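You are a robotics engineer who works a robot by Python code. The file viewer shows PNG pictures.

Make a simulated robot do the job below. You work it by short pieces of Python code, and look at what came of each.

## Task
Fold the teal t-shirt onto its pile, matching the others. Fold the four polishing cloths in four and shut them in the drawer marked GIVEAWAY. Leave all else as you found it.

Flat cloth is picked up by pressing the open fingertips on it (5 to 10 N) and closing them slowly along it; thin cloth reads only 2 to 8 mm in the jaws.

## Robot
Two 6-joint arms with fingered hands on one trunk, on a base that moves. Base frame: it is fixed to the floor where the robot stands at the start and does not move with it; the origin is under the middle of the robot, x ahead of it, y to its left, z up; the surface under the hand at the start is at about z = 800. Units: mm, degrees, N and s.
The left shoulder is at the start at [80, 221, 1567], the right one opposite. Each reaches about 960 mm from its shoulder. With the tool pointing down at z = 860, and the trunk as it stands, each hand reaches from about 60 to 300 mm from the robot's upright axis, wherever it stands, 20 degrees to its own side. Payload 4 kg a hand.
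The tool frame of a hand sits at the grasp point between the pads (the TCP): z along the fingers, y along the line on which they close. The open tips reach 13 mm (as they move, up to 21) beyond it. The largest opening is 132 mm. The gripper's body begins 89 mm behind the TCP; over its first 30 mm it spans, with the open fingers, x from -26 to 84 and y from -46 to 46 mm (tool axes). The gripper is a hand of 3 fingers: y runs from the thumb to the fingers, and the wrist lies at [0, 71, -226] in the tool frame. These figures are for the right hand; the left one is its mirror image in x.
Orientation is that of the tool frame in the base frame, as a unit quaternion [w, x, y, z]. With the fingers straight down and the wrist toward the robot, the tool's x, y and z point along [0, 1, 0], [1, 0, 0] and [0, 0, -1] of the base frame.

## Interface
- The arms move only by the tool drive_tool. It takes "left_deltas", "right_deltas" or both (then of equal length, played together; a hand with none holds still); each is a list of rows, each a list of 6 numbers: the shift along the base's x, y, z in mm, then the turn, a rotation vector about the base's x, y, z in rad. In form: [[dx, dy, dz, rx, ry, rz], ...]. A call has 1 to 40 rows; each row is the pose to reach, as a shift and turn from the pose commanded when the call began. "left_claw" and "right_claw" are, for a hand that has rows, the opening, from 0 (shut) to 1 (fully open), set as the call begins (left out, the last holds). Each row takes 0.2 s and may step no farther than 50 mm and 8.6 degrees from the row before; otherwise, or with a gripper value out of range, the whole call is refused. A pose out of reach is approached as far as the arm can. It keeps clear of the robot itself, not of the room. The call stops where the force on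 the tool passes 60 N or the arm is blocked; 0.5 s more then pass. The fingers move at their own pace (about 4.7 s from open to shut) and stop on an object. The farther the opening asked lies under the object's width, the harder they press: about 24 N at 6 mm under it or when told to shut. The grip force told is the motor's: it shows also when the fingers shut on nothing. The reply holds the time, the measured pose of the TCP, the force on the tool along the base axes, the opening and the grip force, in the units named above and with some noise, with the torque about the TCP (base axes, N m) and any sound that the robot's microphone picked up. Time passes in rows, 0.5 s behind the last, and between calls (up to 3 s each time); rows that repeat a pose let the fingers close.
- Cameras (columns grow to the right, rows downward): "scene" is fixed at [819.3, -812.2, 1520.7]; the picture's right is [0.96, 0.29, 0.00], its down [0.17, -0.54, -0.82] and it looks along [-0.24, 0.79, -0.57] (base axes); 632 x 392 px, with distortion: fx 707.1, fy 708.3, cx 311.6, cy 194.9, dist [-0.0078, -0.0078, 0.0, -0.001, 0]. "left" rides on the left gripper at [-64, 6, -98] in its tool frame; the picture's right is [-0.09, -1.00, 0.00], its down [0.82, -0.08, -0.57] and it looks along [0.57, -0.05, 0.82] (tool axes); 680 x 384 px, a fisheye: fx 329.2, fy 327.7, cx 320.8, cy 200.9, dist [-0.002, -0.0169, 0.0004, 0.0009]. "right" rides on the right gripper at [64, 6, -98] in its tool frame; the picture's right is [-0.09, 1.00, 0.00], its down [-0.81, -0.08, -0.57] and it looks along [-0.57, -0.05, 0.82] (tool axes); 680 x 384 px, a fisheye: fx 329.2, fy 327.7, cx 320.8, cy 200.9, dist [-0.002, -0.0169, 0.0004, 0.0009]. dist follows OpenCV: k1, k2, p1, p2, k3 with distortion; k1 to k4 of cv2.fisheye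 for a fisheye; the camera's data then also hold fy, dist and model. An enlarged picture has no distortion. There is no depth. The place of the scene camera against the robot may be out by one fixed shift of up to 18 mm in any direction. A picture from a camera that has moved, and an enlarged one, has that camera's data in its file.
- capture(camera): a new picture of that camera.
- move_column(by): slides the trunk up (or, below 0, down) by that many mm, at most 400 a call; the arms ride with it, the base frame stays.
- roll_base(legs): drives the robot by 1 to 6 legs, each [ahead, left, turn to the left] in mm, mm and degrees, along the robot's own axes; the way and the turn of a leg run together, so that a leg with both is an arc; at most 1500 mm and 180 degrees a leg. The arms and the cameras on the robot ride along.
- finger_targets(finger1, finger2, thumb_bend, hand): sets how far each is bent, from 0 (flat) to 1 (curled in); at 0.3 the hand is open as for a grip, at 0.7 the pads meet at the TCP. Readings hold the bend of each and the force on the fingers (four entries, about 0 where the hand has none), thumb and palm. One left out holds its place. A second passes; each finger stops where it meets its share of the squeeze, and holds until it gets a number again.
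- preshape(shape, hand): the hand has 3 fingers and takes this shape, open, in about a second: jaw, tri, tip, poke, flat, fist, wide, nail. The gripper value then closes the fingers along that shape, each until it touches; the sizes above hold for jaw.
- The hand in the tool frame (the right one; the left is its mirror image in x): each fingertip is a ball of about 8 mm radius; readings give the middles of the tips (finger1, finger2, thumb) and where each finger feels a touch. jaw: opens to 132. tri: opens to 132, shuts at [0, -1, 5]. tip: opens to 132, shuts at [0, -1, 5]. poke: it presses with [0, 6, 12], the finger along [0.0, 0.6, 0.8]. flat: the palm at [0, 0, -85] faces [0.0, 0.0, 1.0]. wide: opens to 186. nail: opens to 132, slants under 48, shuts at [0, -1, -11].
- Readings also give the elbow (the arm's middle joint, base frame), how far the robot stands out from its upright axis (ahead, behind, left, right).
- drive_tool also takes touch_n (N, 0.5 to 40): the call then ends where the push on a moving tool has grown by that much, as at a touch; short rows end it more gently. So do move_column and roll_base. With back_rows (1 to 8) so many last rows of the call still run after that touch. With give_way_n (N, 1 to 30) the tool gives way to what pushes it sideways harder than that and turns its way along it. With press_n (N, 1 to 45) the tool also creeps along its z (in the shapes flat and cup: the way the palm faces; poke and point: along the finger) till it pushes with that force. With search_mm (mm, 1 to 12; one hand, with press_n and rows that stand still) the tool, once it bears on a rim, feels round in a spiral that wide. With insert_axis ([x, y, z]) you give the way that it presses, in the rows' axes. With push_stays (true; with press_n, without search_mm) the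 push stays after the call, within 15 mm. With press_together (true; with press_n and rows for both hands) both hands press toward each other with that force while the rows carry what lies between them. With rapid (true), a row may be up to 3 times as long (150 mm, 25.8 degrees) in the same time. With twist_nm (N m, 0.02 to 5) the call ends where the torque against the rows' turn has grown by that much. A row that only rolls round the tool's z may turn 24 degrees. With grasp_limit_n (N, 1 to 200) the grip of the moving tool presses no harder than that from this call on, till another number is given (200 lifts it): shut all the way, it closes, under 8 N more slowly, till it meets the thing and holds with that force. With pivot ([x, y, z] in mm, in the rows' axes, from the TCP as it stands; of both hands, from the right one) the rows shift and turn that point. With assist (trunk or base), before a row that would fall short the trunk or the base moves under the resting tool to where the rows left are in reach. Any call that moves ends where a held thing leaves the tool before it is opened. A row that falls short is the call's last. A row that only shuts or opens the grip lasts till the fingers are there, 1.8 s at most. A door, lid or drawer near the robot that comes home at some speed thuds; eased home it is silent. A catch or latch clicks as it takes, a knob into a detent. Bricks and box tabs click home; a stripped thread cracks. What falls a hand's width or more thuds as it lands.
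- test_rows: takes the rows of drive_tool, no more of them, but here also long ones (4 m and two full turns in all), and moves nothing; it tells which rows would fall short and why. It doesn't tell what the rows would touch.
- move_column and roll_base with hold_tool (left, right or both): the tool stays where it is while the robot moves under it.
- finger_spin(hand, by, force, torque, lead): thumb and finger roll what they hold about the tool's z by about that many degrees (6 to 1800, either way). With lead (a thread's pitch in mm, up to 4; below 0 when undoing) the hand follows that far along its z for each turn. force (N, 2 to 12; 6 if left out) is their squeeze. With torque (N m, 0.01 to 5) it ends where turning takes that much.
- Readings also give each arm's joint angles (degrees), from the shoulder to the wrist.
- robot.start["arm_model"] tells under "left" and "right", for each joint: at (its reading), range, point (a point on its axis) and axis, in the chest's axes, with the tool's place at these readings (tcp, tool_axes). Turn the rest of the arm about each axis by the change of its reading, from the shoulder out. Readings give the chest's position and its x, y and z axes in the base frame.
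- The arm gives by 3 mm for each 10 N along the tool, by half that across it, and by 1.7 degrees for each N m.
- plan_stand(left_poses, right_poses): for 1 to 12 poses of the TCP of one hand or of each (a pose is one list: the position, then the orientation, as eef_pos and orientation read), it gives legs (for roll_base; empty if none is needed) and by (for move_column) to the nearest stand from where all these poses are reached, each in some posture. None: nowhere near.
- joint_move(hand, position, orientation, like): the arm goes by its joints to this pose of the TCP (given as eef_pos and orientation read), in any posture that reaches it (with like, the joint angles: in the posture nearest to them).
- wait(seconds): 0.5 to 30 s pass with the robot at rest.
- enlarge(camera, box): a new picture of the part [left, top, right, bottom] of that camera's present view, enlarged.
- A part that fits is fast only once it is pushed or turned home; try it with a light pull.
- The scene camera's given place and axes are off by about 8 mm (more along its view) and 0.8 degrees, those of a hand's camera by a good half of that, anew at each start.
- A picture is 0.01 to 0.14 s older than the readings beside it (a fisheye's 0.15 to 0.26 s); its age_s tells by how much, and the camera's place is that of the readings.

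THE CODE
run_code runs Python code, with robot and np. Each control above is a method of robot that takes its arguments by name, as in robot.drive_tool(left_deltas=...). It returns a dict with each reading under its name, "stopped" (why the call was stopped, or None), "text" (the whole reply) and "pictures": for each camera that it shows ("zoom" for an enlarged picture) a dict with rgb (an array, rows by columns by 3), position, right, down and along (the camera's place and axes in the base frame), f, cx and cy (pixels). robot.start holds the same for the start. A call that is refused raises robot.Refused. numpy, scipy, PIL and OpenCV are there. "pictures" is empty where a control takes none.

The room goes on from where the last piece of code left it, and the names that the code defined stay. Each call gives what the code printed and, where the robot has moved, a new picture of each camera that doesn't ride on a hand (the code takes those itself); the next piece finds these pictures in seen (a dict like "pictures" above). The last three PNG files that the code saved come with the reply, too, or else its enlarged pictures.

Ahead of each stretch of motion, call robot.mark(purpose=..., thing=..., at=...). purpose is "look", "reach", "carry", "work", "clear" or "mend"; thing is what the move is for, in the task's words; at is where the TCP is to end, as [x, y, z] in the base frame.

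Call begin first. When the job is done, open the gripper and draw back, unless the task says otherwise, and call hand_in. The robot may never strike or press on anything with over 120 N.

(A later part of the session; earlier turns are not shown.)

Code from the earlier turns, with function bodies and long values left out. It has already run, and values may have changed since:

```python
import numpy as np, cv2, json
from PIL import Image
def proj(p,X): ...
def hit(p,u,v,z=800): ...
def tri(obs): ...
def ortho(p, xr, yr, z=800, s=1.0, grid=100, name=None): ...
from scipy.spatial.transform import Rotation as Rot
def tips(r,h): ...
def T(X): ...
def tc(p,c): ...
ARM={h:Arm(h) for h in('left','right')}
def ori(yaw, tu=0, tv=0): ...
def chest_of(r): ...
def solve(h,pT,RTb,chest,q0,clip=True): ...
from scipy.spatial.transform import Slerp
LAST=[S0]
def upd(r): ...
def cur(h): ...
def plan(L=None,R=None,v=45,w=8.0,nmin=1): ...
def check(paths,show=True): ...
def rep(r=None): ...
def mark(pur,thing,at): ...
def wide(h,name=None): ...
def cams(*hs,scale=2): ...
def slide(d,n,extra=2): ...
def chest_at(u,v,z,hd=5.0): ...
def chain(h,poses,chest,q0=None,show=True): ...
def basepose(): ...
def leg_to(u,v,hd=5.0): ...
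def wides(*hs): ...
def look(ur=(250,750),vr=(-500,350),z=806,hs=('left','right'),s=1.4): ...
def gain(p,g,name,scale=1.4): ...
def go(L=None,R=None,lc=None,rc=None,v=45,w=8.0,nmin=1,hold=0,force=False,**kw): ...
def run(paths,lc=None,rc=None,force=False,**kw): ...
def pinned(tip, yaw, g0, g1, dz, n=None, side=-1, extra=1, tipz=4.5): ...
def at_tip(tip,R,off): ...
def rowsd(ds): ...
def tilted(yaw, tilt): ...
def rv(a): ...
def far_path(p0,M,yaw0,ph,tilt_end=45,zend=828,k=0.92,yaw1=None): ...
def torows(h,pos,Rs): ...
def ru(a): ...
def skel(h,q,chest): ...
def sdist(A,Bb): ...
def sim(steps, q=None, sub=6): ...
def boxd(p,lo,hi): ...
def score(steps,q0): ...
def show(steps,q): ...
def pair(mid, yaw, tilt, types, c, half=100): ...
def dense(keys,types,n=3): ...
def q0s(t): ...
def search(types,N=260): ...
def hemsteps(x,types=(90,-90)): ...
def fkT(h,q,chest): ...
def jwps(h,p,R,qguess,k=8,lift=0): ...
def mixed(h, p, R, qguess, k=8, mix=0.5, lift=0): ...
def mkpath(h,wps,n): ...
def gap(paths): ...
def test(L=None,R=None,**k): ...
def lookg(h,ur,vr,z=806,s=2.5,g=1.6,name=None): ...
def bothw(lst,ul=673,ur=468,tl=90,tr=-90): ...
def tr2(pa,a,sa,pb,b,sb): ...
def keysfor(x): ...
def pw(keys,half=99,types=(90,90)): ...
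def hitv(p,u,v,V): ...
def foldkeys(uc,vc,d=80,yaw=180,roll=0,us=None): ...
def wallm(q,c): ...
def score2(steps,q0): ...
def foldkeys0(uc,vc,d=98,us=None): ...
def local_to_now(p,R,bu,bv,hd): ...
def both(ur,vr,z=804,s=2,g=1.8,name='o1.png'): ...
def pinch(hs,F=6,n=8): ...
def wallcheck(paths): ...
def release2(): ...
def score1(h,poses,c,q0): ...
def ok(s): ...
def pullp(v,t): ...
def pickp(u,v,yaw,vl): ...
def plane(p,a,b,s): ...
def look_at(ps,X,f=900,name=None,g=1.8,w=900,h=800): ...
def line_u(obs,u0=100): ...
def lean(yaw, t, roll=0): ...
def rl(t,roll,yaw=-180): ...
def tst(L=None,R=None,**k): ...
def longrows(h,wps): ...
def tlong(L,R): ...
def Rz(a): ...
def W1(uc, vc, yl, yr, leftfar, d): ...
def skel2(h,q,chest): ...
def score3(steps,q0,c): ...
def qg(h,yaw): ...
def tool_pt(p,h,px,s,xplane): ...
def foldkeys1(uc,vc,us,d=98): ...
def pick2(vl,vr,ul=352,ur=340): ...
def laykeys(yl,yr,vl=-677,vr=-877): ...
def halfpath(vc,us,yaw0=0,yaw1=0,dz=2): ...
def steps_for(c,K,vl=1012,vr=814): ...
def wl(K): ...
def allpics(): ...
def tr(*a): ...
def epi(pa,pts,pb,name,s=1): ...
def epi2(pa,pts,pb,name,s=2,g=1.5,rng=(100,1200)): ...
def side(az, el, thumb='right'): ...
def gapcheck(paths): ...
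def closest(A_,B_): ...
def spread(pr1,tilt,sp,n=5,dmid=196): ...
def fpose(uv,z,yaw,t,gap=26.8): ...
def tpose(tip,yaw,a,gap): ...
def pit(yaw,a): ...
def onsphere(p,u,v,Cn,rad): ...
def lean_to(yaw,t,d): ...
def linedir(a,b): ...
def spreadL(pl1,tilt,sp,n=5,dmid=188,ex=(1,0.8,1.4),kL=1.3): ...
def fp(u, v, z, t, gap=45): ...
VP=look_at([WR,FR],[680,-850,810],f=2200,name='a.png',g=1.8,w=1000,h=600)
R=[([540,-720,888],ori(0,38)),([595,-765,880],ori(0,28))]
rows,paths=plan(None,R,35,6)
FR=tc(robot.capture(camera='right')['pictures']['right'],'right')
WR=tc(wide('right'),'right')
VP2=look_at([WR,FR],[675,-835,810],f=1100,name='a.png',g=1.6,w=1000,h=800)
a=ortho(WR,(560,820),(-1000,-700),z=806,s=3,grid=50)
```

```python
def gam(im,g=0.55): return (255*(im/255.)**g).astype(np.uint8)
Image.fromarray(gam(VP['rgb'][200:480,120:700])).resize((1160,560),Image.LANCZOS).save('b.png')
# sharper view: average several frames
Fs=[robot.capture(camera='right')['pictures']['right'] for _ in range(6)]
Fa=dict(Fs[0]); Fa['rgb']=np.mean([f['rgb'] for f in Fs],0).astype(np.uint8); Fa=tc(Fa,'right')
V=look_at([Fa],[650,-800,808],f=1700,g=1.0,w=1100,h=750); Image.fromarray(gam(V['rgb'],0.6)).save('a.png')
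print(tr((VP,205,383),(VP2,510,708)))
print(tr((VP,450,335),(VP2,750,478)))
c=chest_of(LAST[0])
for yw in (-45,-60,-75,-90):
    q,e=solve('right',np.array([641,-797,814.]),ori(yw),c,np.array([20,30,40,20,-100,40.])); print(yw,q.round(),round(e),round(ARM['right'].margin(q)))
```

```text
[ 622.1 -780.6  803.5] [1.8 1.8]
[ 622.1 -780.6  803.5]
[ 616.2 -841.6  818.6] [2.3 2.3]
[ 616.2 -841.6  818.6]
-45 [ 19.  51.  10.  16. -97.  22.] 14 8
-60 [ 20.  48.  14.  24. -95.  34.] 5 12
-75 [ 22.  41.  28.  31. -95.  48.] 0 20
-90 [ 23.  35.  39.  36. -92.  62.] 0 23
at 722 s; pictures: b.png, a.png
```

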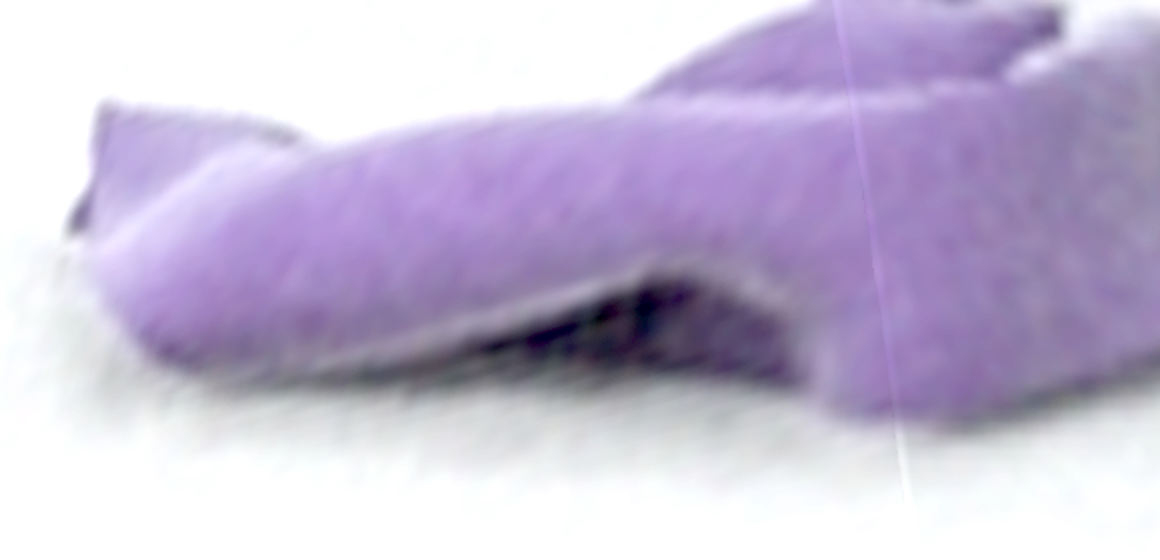

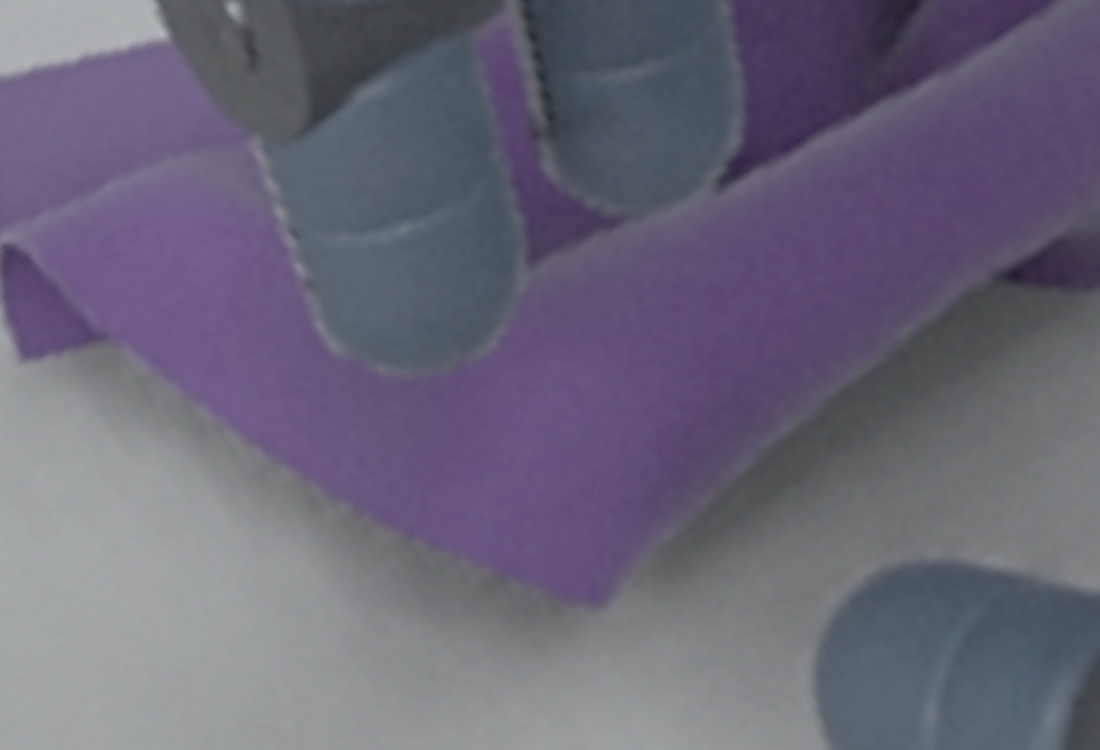

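```python
rep()
for x,y in [(790,380),(700,368),(600,352),(520,345)]: print(hit(VP,120+x/2,200+y/2,z=801).round())
print('left low',hit(V,22,358,z=801).round(),hit(V,105,340,z=801).round(),'right low',hit(V,1000,280,z=801).round())
for pt in [(450,548),(300,462)]: print([hit(V,*pt,z=z).round() for z in (804,810,816)])
for pt in [(660,545),(780,430)]: print([hit(V,*pt,z=z).round() for z in (804,810,816)])
R=[([615,-780,866],ori(-35,20)),([634,-795,848],ori(-75,7)),([639,-800,832],ori(-88,1))]
rows,paths=plan(None,R,30,8.3); check(paths); print(wallcheck(paths), tst(None,R,v=30,w=8.3))
```

```text
t 722.2 stopped None base [85.0, -413.2, 4.1] chest [87.5, -412.9, 1452.9]
  left [ 448.7 -209.6  880.2] y ['0.71', '-0.01', '0.70'] z ['0.70', '-0.01', '-0.71'] F [-0.3, -0.1, 2.4] gap 34.4 grip 0.1 q [ -2. -27. 122.  -0. -90.   2.]
  right [ 594.7 -765.4  879.5] y ['0.88', '0.00', '0.47'] z ['0.47', '0.00', '-0.88'] F [-1.1, -0.5, 0.0] gap 28.1 grip 0.0 q [  15.    9.   91.   -3. -112.  -18.]
[ 624. -856.  801.]
[ 629. -844.  801.]
[ 636. -831.  801.]
[ 638. -821.  801.]
left low [ 705. -756.  801.] [ 700. -766.  801.] right low [ 623. -861.  801.]
[array([ 641., -775.,  804.]), array([ 638., -772.,  810.]), array([ 635., -770.,  816.])]
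[array([ 664., -770.,  804.]), array([ 660., -768.,  810.]), array([ 656., -765.,  816.])]
[array([ 624., -793.,  804.]), array([ 622., -790.,  810.]), array([ 619., -787.,  816.])]
[array([ 626., -817.,  804.]), array([ 623., -813.,  810.]), array([ 620., -809.,  816.])]
right n 13 max err 0 min margin 0 q min [  16.   11.   46.   -2. -115.  -15.] max [ 23.  33.  89.  36. -97.  62.] end [ 23.  33.  46.  36. -97.  62.]
184 every row is in reach
at 722 s; pictures: scene
```

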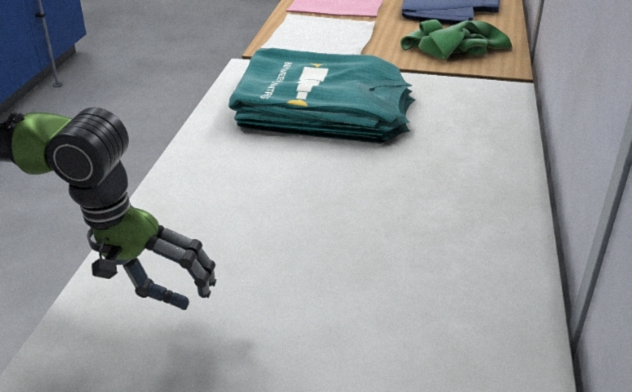

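```python
R=[([615,-780,866],ori(-35,22)),([634,-794,846],ori(-75,8)),([640,-798,830],ori(-90,1))]
mark('reach','purple polishing cloth',[640,-798,814])
r=go(R=R,rc=18/132,v=30,w=8.3)
FR=tc(robot.capture(camera='right')['pictures']['right'],'right'); WR=tc(wide('right'),'right')
VP3=look_at([WR,FR],[650,-800,808],f=900,name='a.png',g=1.8,w=1000,h=800)
a=ortho(WR,(590,770),(-900,-720),z=808,s=4,grid=50); Image.fromarray(np.clip(a*1.8,0,255).astype(np.uint8)).save('c.png')
print([T(x).round() for x in tips(r,'right')])
```

```text
t 725.8 stopped None base [85.0, -413.2, 4.2] chest [88.0, -413.2, 1452.8]
  left [ 448.7 -209.8  880.2] y ['0.71', '-0.01', '0.70'] z ['0.70', '-0.01', '-0.71'] F [-0.1, 0.1, 2.2] gap 34.4 grip 0.0 q [ -2. -27. 122.  -0. -90.   2.]
  right [ 639.5 -797.7  830.7] y ['0.00', '-1.00', '-0.00'] z ['0.01', '0.00', '-1.00'] F [-0.3, -0.3, 0.6] gap 18.8 grip 0.0 q [ 23.  31.  49.  37. -97.  65.]
[array([ 652., -815.,  826.]), array([ 628., -815.,  826.]), array([ 639., -779.,  827.])]
at 726 s; pictures: scene, a.png, c.png
```

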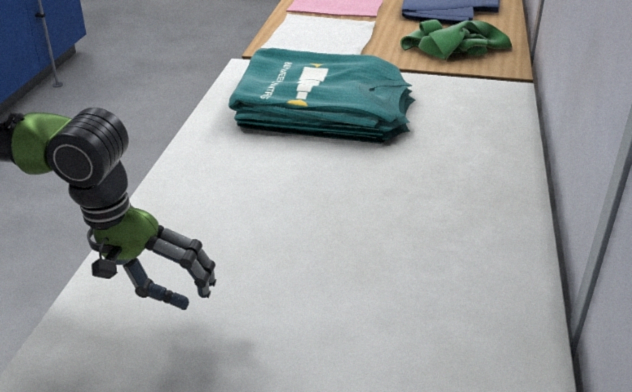

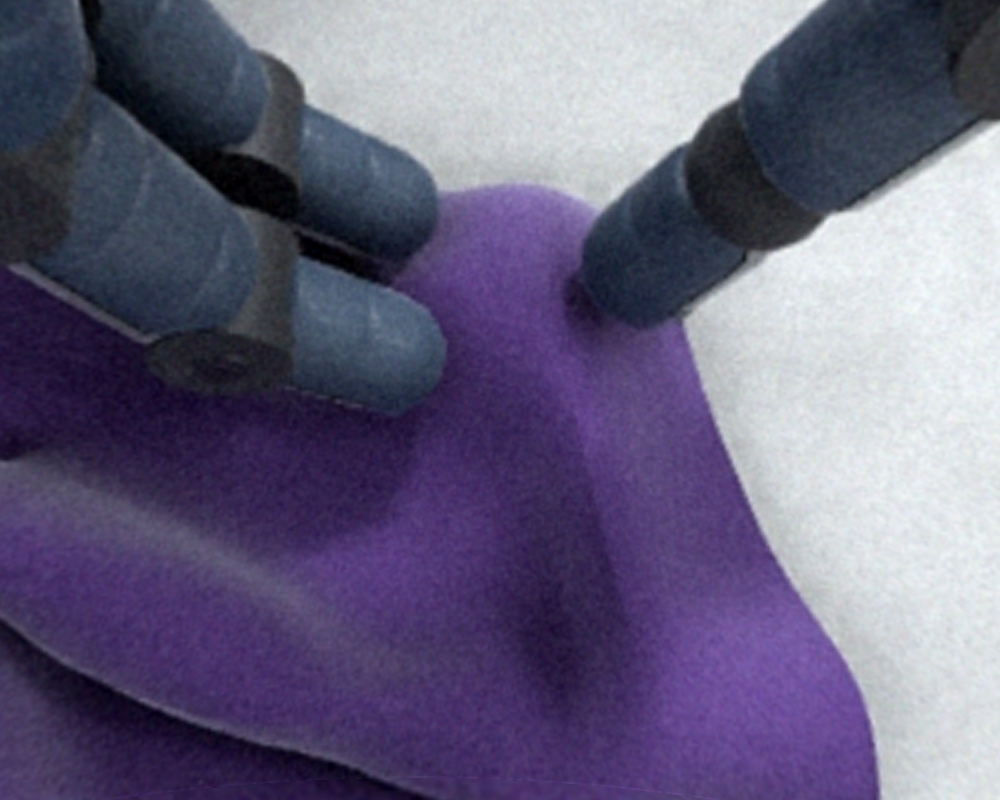

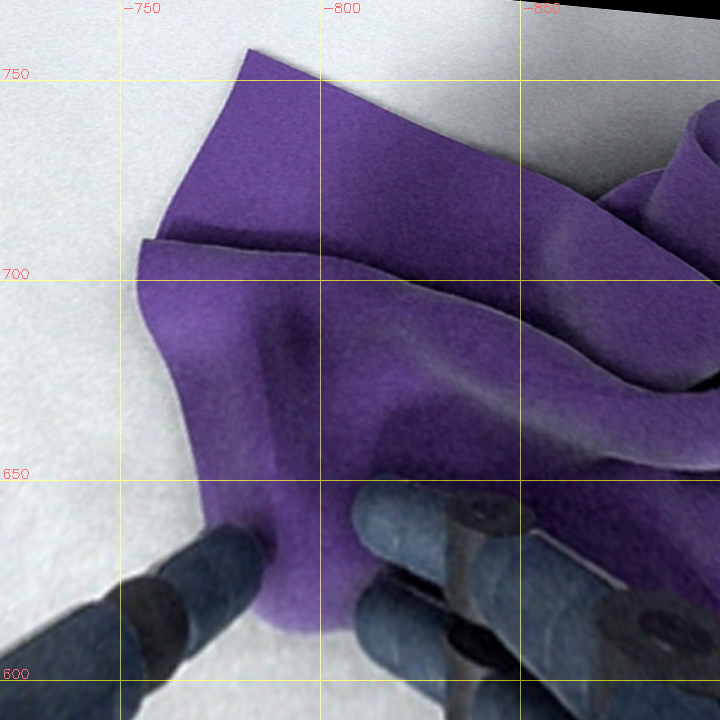

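```python
r=go(R=[([640,-799,816],ori(-90,0))],v=8,w=5)
r=pinch(['right'],F=6,n=7)
FR=tc(robot.capture(camera='right')['pictures']['right'],'right'); WR=tc(wide('right'),'right')
VP3=look_at([WR,FR],[650,-800,808],f=800,name='a.png',g=1.8,w=1000,h=800)
```

```text
t 726.7 stopped None base [85.0, -413.2, 4.1] chest [88.1, -413.2, 1452.9]
  left [ 448.9 -209.8  880.2] y ['0.71', '-0.01', '0.70'] z ['0.70', '-0.01', '-0.71'] F [0.0, -0.1, 2.0] gap 34.4 grip 0.0 q [ -2. -27. 122.  -0. -90.   2.]
  right [ 640.2 -798.8  816.7] y ['-0.01', '-1.00', '0.00'] z ['0.00', '-0.00', '-1.00'] F [0.0, 0.3, 1.6] gap 18.9 grip 0.1 q [ 23.  33.  43.  36. -94.  63.]
press [7.3] [np.float64(816.4)]
t 730.7 stopped None base [85.0, -413.2, 4.2] chest [87.3, -412.7, 1452.9]
  left [ 448.5 -209.5  880.3] y ['0.71', '-0.01', '0.70'] z ['0.70', '-0.01', '-0.71'] F [0.0, 0.1, 2.3] gap 34.4 grip 0.1 q [ -2. -27. 122.  -0. -90.   2.]
  right [ 641.1 -798.6  816.2] y ['-0.01', '-1.00', '0.00'] z ['0.01', '-0.00', '-1.00'] F [0.6, 0.0, 6.3] gap 0.0 grip 20.5 q [ 23.  34.  43.  36. -94.  63.]
right [[12.4, 3.7, 5.4], [-11.6, 5.9, 5.4], [0.4, -5.5, 5.5]]
at 731 s; pictures: scene, a.png
```

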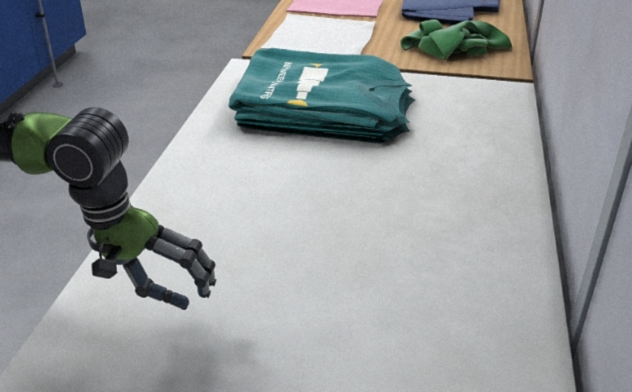

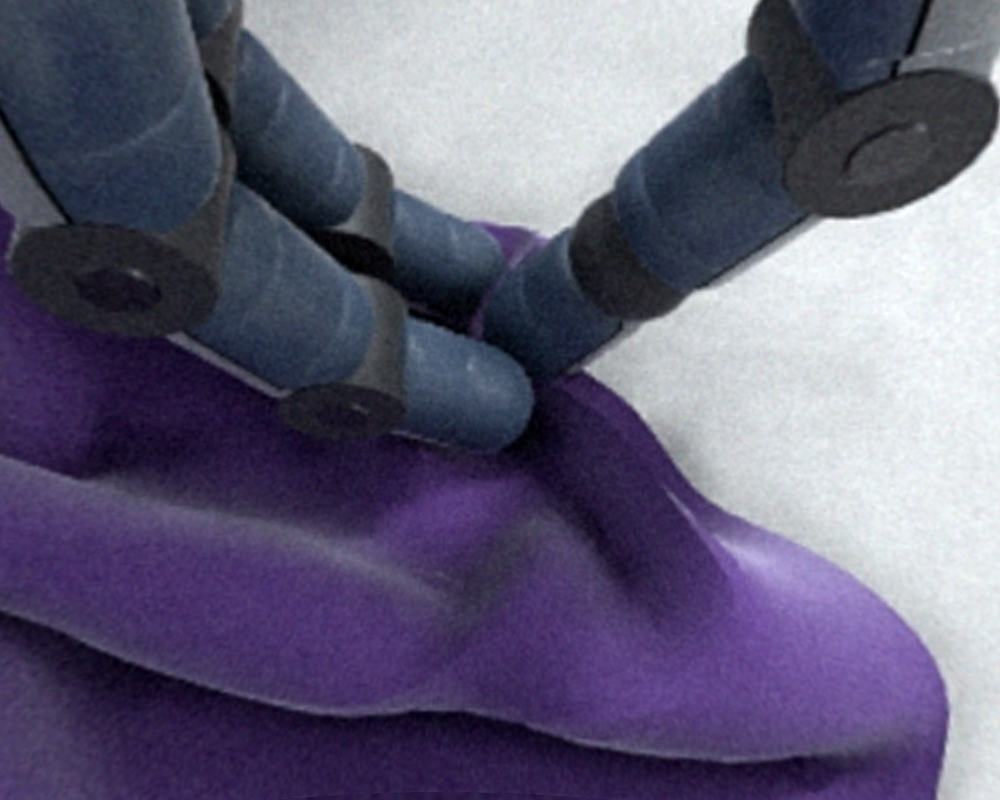

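```python
mark('carry','purple polishing cloth',[650,-430,1178])
r=upd(robot.move_column(by=63)); rep(r); print(r['right_fingertips'])
FR=tc(robot.capture(camera='right')['pictures']['right'],'right'); WR=tc(wide('right'),'right')
VP3=look_at([WR,FR],[650,-805,850],f=700,name='a.png',g=1.8,w=1000,h=800)
```

```text
t 732.2 stopped None base [85.0, -413.2, 4.2] chest [88.3, -413.2, 1515.6]
  left [ 449.5 -209.5  942.7] y ['0.71', '-0.01', '0.70'] z ['0.70', '-0.01', '-0.71'] F [-0.1, 0.0, 2.3] gap 34.4 grip 0.1 q [ -1. -27. 122.  -0. -90.   2.]
  right [ 640.7 -798.6  875.9] y ['-0.01', '-1.00', '-0.00'] z ['0.00', '0.00', '-1.00'] F [0.6, -0.4, 0.4] gap 0.0 grip 19.7 q [ 23.  34.  42.  36. -93.  63.]
[[12.4, 3.7, 5.4], [-11.6, 5.9, 5.4], [0.4, -5.5, 5.5]]
at 732 s; pictures: scene, a.png
```

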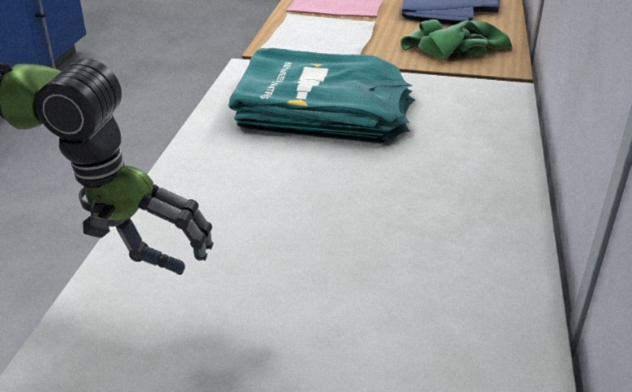

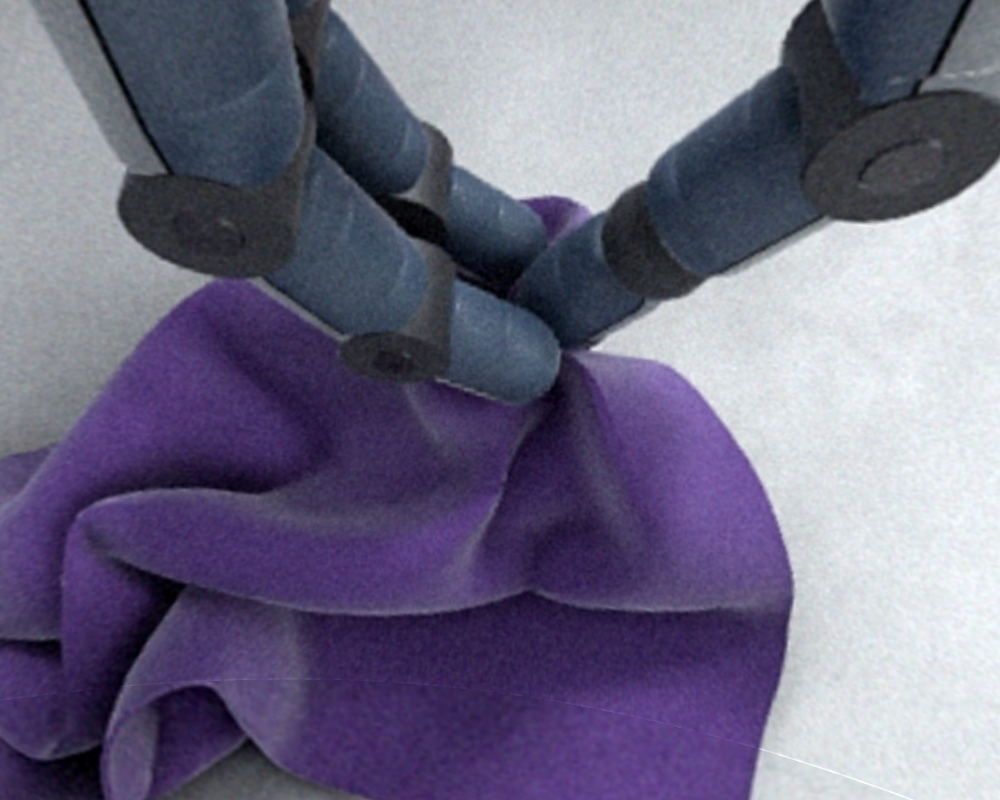

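```python
R=[([640,-770,945],pit(-76,22)),([642,-690,1040],pit(-58,48)),([652,-560,1130],pit(-42,68)),([665,-400,1178],pit(-32,76))]
rows,paths=plan(None,R,30,6); check(paths); print(gapcheck(paths), wallcheck(paths), tst(None,R,v=30,w=6))
print(proj(tc(seen['scene'],'scene'),np.array([[640,-400,985.],[665,-400,840],[665,-400,1178]])))
```

```text
right n 26 max err 0 min margin 8 q min [ -44.   12.   43.  -36. -107.   60.] max [ 22.  33. 104.  35. -93.  67.] end [ -44.   23.   92.  -36. -102.   63.]
90.40112309900209 192 every row is in reach
[[303.5 366.7]
 [326.8 460.9]
 [331.3 210.6]]
at 732 s; pictures: scene
```

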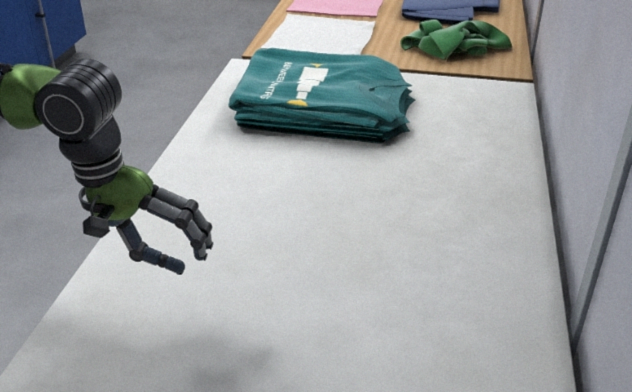

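```python
r=go(R=R,v=28,w=6); print(r['right_fingertips'])
```

```text
t 739.0 stopped None base [85.0, -413.2, 4.2] chest [87.3, -411.1, 1515.6]
  left [ 449.1 -208.7  943.1] y ['0.71', '-0.01', '0.70'] z ['0.70', '-0.01', '-0.71'] F [-0.3, 0.0, 2.1] gap 34.4 grip 0.0 q [ -2. -27. 122.  -0. -90.   2.]
  right [ 664.4 -399.9 1178.4] y ['0.21', '-0.12', '0.97'] z ['0.82', '-0.52', '-0.24'] F [-0.7, -0.7, -0.4] gap 0.0 grip 20.7 q [ -44.   23.   93.  -36. -103.   63.]
[[12.0, 2.5, 4.6], [-11.9, 5.2, 5.6], [0.4, -5.5, 5.5]]
at 739 s; pictures: scene
```

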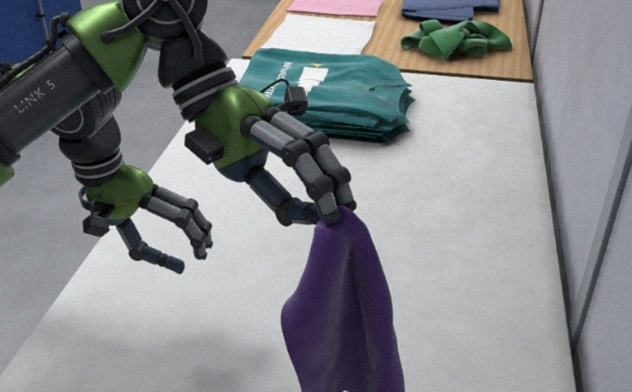

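```python
S1=tc(robot.enlarge(camera='scene',box=[170,190,490,392])['pictures']['zoom'],'scene'); gain(S1,1.5,'c.png',1.6)
FR=tc(robot.capture(camera='right')['pictures']['right'],'right'); WR=tc(wide('right'),'right')
VR=look_at([WR,FR],[665,-400,1000],f=700,name='b.png',g=1.7,w=900,h=900)
WL=tc(wide('left'),'left'); gain(WL,1.4,'a.png',1.2)
```

```text
at 741 s; pictures: c.png, b.png, a.png
```

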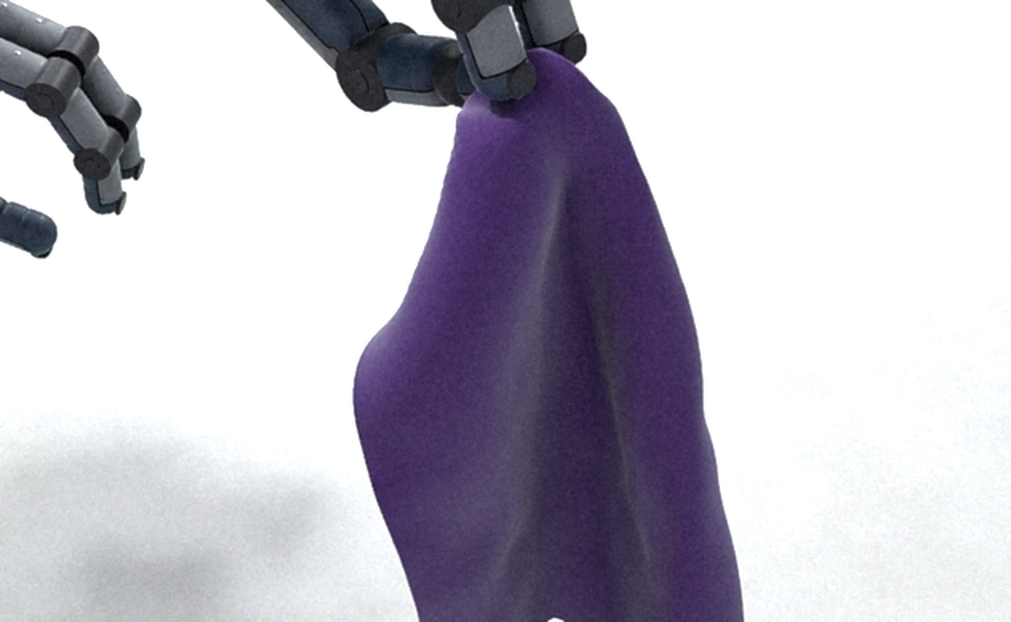

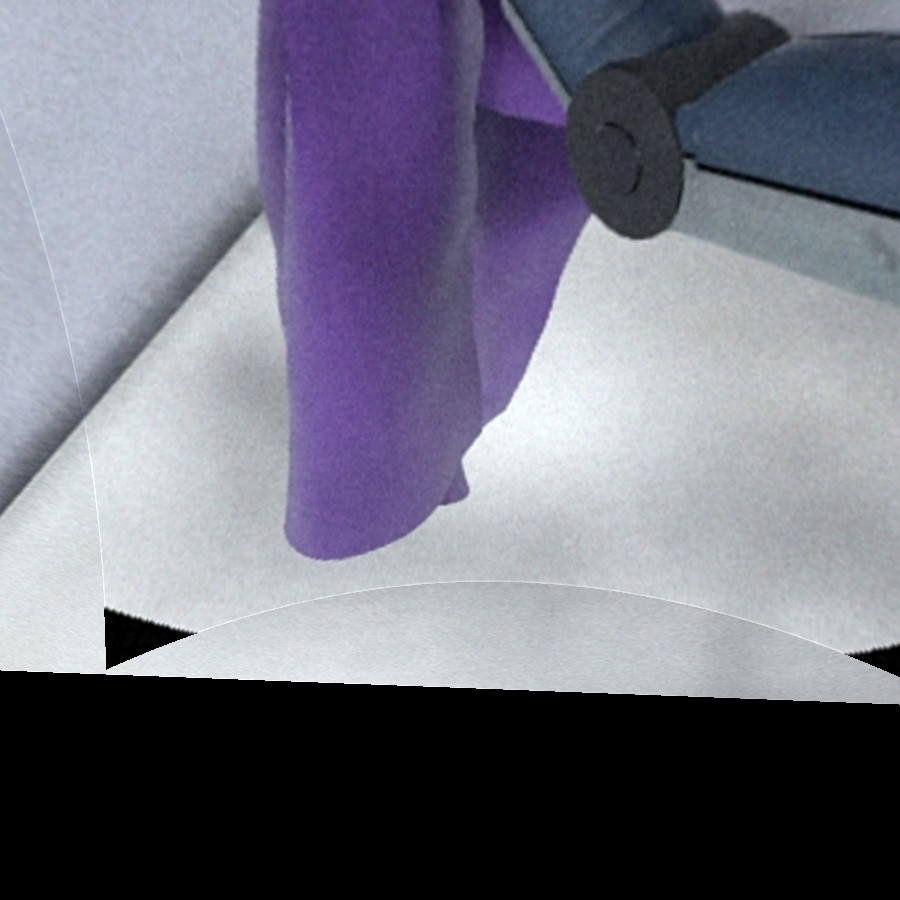

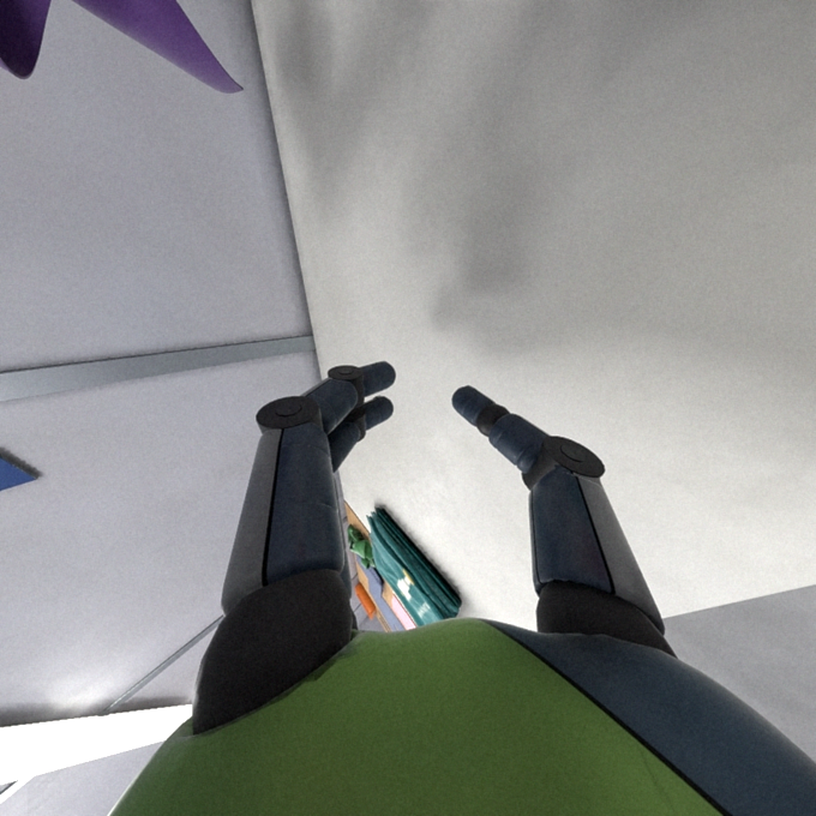

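```python
VR2=look_at([WR,FR],[665,-400,1110],f=480,name='b.png',g=2.0,w=900,h=900)
for P,el in (([545,-370,1020],18),([560,-375,1015],14),([540,-350,1010],14)):
    Rl=side(-5,el,'right')
    L=[([490,-280,975],Slerp([0,1],Rot.from_matrix([cur('left')[1],Rl]))(0.5).as_matrix()),(P,Rl)]
    rows,paths=plan(L,None,30,7); print(P,el,round(gapcheck(paths))); check(paths)
```

```text
[545, -370, 1020] 18 56
left n 15 max err 0 min margin 25 q min [-21. -27. 109.   2. -90.   3.] max [  2. -24. 121.  68. -26.  30.] end [-21. -24. 109.  68. -26.  29.]
[560, -375, 1015] 14 66
left n 15 max err 0 min margin 26 q min [-21. -28. 103.   2. -89.   2.] max [  3. -21. 121.  81. -24.  22.] end [-21. -21. 103.  81. -24.  15.]
[540, -350, 1010] 14 77
left n 15 max err 0 min margin 25 q min [-16. -28. 105.   2. -90.   3.] max [  2. -25. 121.  85. -28.  18.] end [-16. -25. 105.  85. -28.   9.]
at 741 s; pictures: b.png
```

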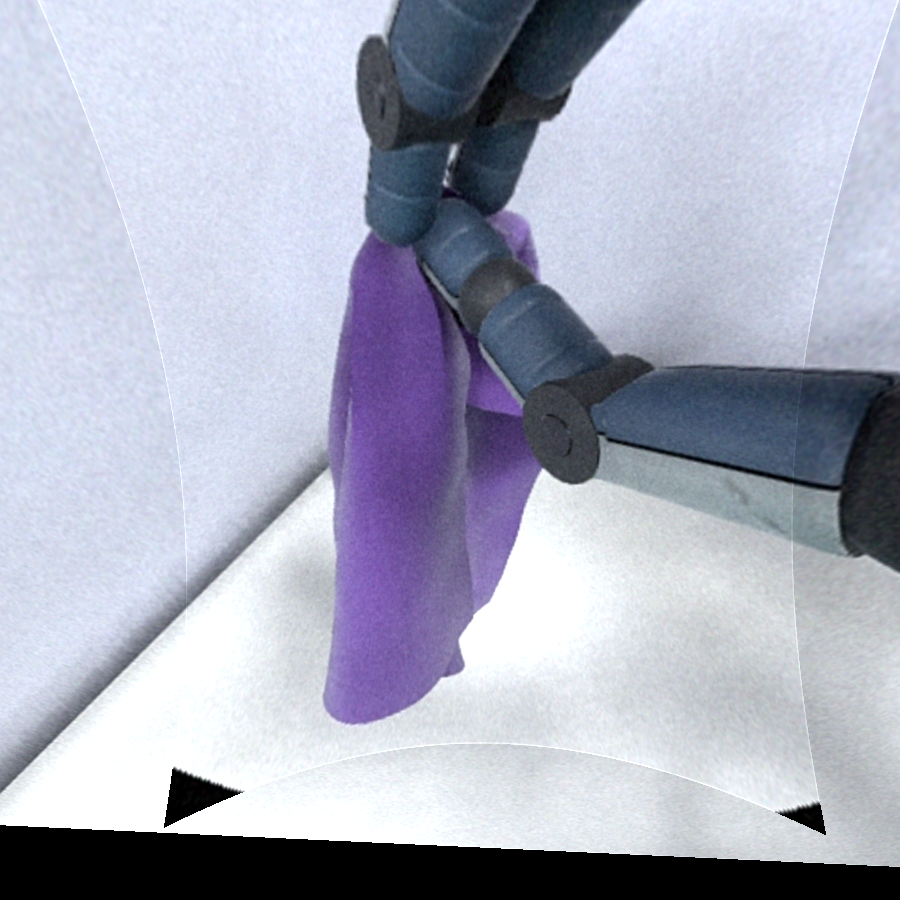

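```python
Rl=side(-5,16,'right'); P=[548,-380,1018]
L=[([490,-285,975],Slerp([0,1],Rot.from_matrix([cur('left')[1],Rl]))(0.5).as_matrix()),(P,Rl)]
rows,paths=plan(L,None,30,7); g=gapcheck(paths); print(g); assert g>20
mark('reach','purple polishing cloth',[640,-390,990])
r=go(L,lc=0.24,v=30,w=7)
FL=tc(robot.capture(camera='left')['pictures']['left'],'left'); WL=tc(wide('left'),'left')
VL=look_at([WL,FL],[660,-400,1020],f=520,name='a.png',g=2.0,w=800,h=900)
S1=tc(robot.enlarge(camera='scene',box=[170,190,490,392])['pictures']['zoom'],'scene'); gain(S1,1.5,'c.png',1.6)
```

```text
56.579073153240046
t 744.6 stopped None base [85.0, -413.2, 4.2] chest [87.6, -411.2, 1515.6]
  left [ 547.6 -380.2 1017.7] y ['0.08', '1.00', '0.00'] z ['0.96', '-0.08', '-0.28'] F [1.0, -0.7, 2.0] gap 31.6 grip 0.1 q [-24. -23. 107.  72. -22.  25.]
  right [ 664.5 -400.1 1178.5] y ['0.21', '-0.12', '0.97'] z ['0.82', '-0.52', '-0.24'] F [-0.8, -0.5, -0.3] gap 0.0 grip 20.4 q [ -44.   23.   93.  -36. -103.   63.]
at 745 s; pictures: scene, a.png, c.png
```

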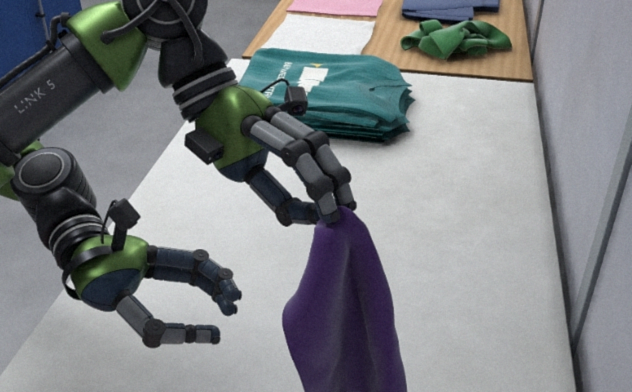

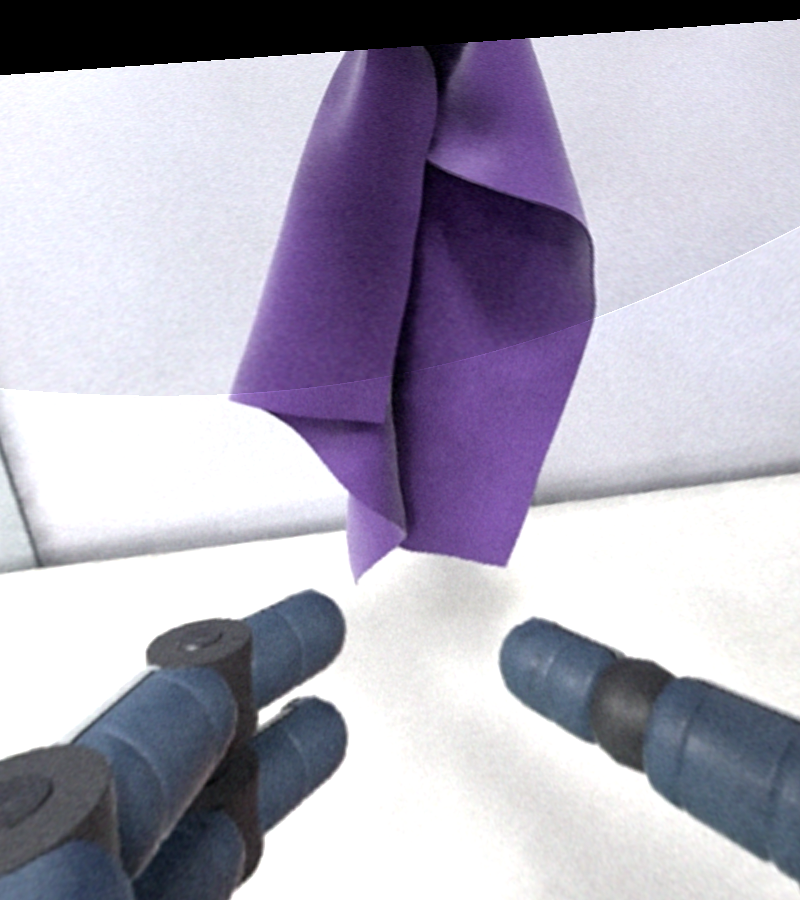

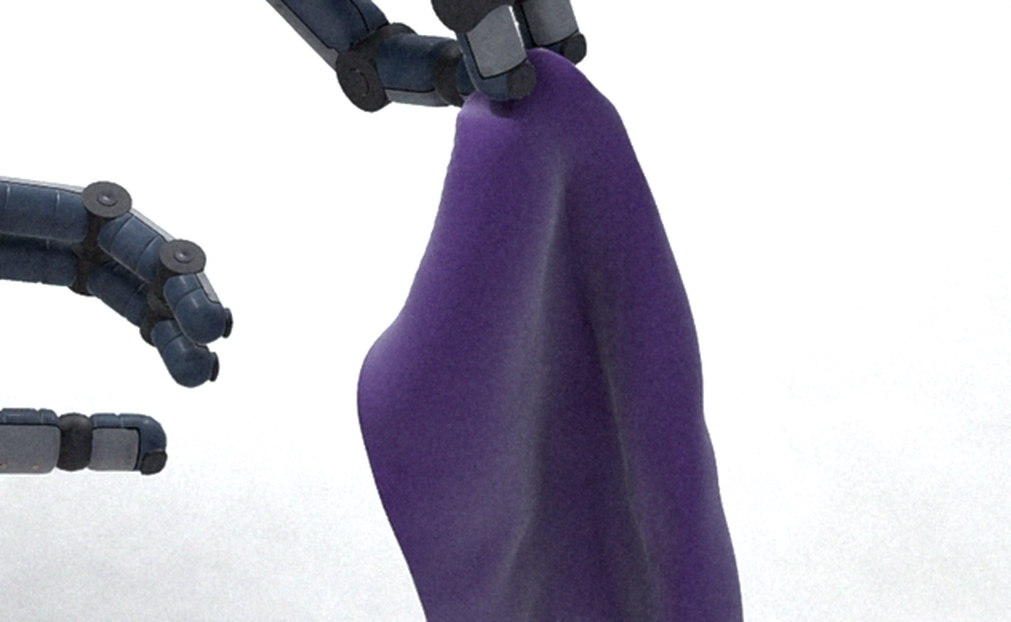

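```python
FR=tc(robot.capture(camera='right')['pictures']['right'],'right'); WR=tc(wide('right'),'right')
FL=tc(robot.capture(camera='left')['pictures']['left'],'left'); WL=tc(wide('left'),'left')
VR=look_at([WR,FR],[665,-400,980],f=1300,name='b.png',g=2.2,w=900,h=900)
VL=look_at([WL,FL],[660,-395,985],f=900,name='a.png',g=2.0,w=900,h=900)
```

```text
at 745 s; pictures: b.png, a.png
```

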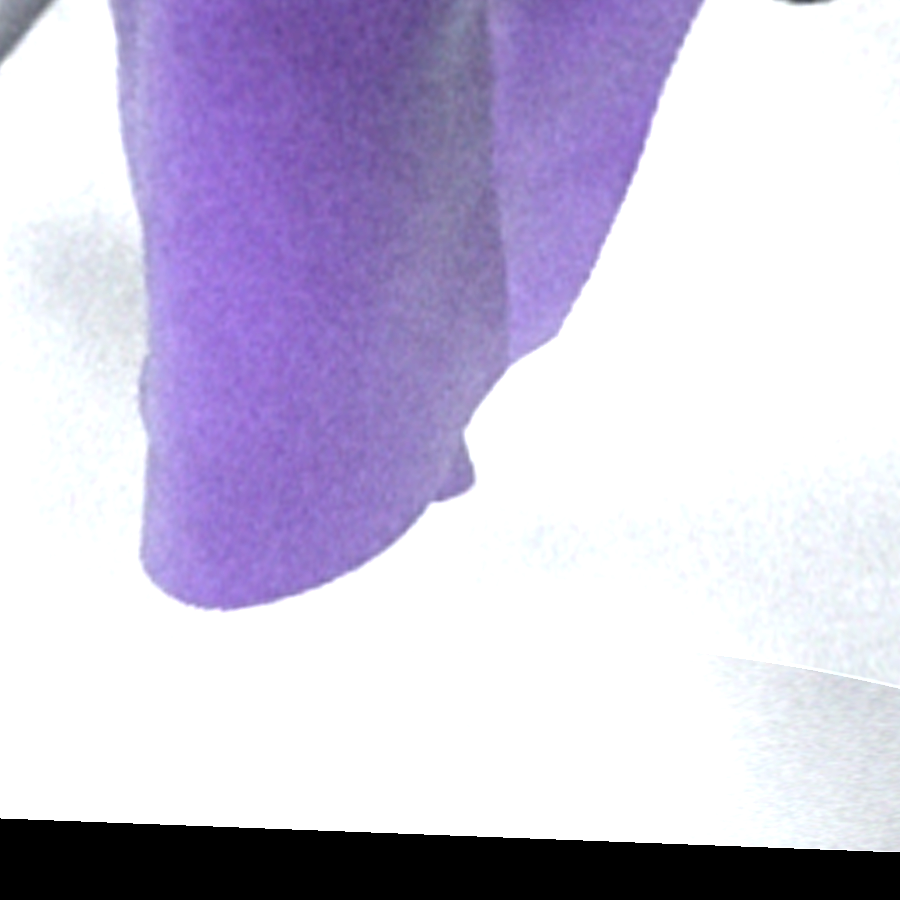

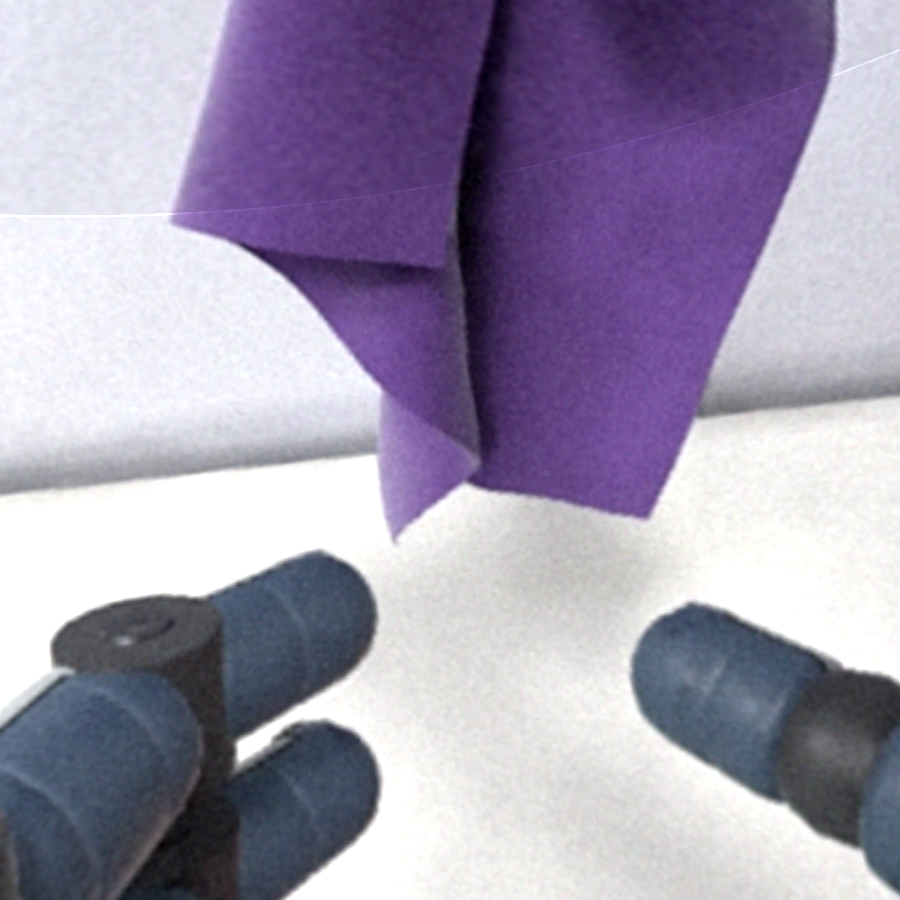

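```python
pts=[(443,267),(380,263),(300,254),(230,238),(172,220),(650,519)]
epi2(VL,pts,VR,'b.png',s=1,g=0.85,rng=(100,400))
cur_b=np.array([(510,365),(485,398),(465,430),(450,468),(432,500),(395,543),(340,578),(280,598),(222,609),(170,595),(142,560),(146,490)],float)
dense=np.vstack([np.linspace(a,b,20) for a,b in zip(cur_b[:-1],cur_b[1:])])
for p in pts[:5]:
    res=[(tri([(VL,*p),(VR,*q)]),q) for q in dense]; e=np.array([np.max(r_[0][1]) for r_ in res])
    idx=[i for i in range(len(e)) if e[i]<2.5 and e[i]==e[max(0,i-8):i+9].min()]
    print(p,[(res[i][0][0].round(),res[i][1].round(),round(e[i],1)) for i in idx], 'min',e.min().round(1))
tr((VL,650,519),(VR,557,335)); tr((VL,480,468),(VR,473,485)); tr((VL,443,267),(VR,510,365))
```

```text
(443, 267) [(array([ 651., -392., 1036.]), array([510., 365.]), np.float64(0.1))] min 0.1
(380, 263) [(array([ 652., -379., 1037.]), array([469., 423.]), np.float64(0.1))] min 0.1
(300, 254) [(array([ 651., -363., 1041.]), array([428., 505.]), np.float64(0.1))] min 0.1
(230, 238) [(array([ 655., -349., 1043.]), array([357., 567.]), np.float64(0.1)), (array([ 690., -348., 1032.]), array([145., 508.]), np.float64(0.1))] min 0.1
(172, 220) [(array([ 665., -338., 1044.]), array([246., 604.]), np.float64(0.0)), (array([ 679., -336., 1040.]), array([161., 584.]), np.float64(0.0))] min 0.0
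[ 661.3 -450.5  954.3] [1.2 1.2]
[ 658.4 -399.4  978.3] [3.3 3.3]
[ 650.8 -391.6 1035.6] [0.1 0.1]
at 745 s; pictures: b.png
```

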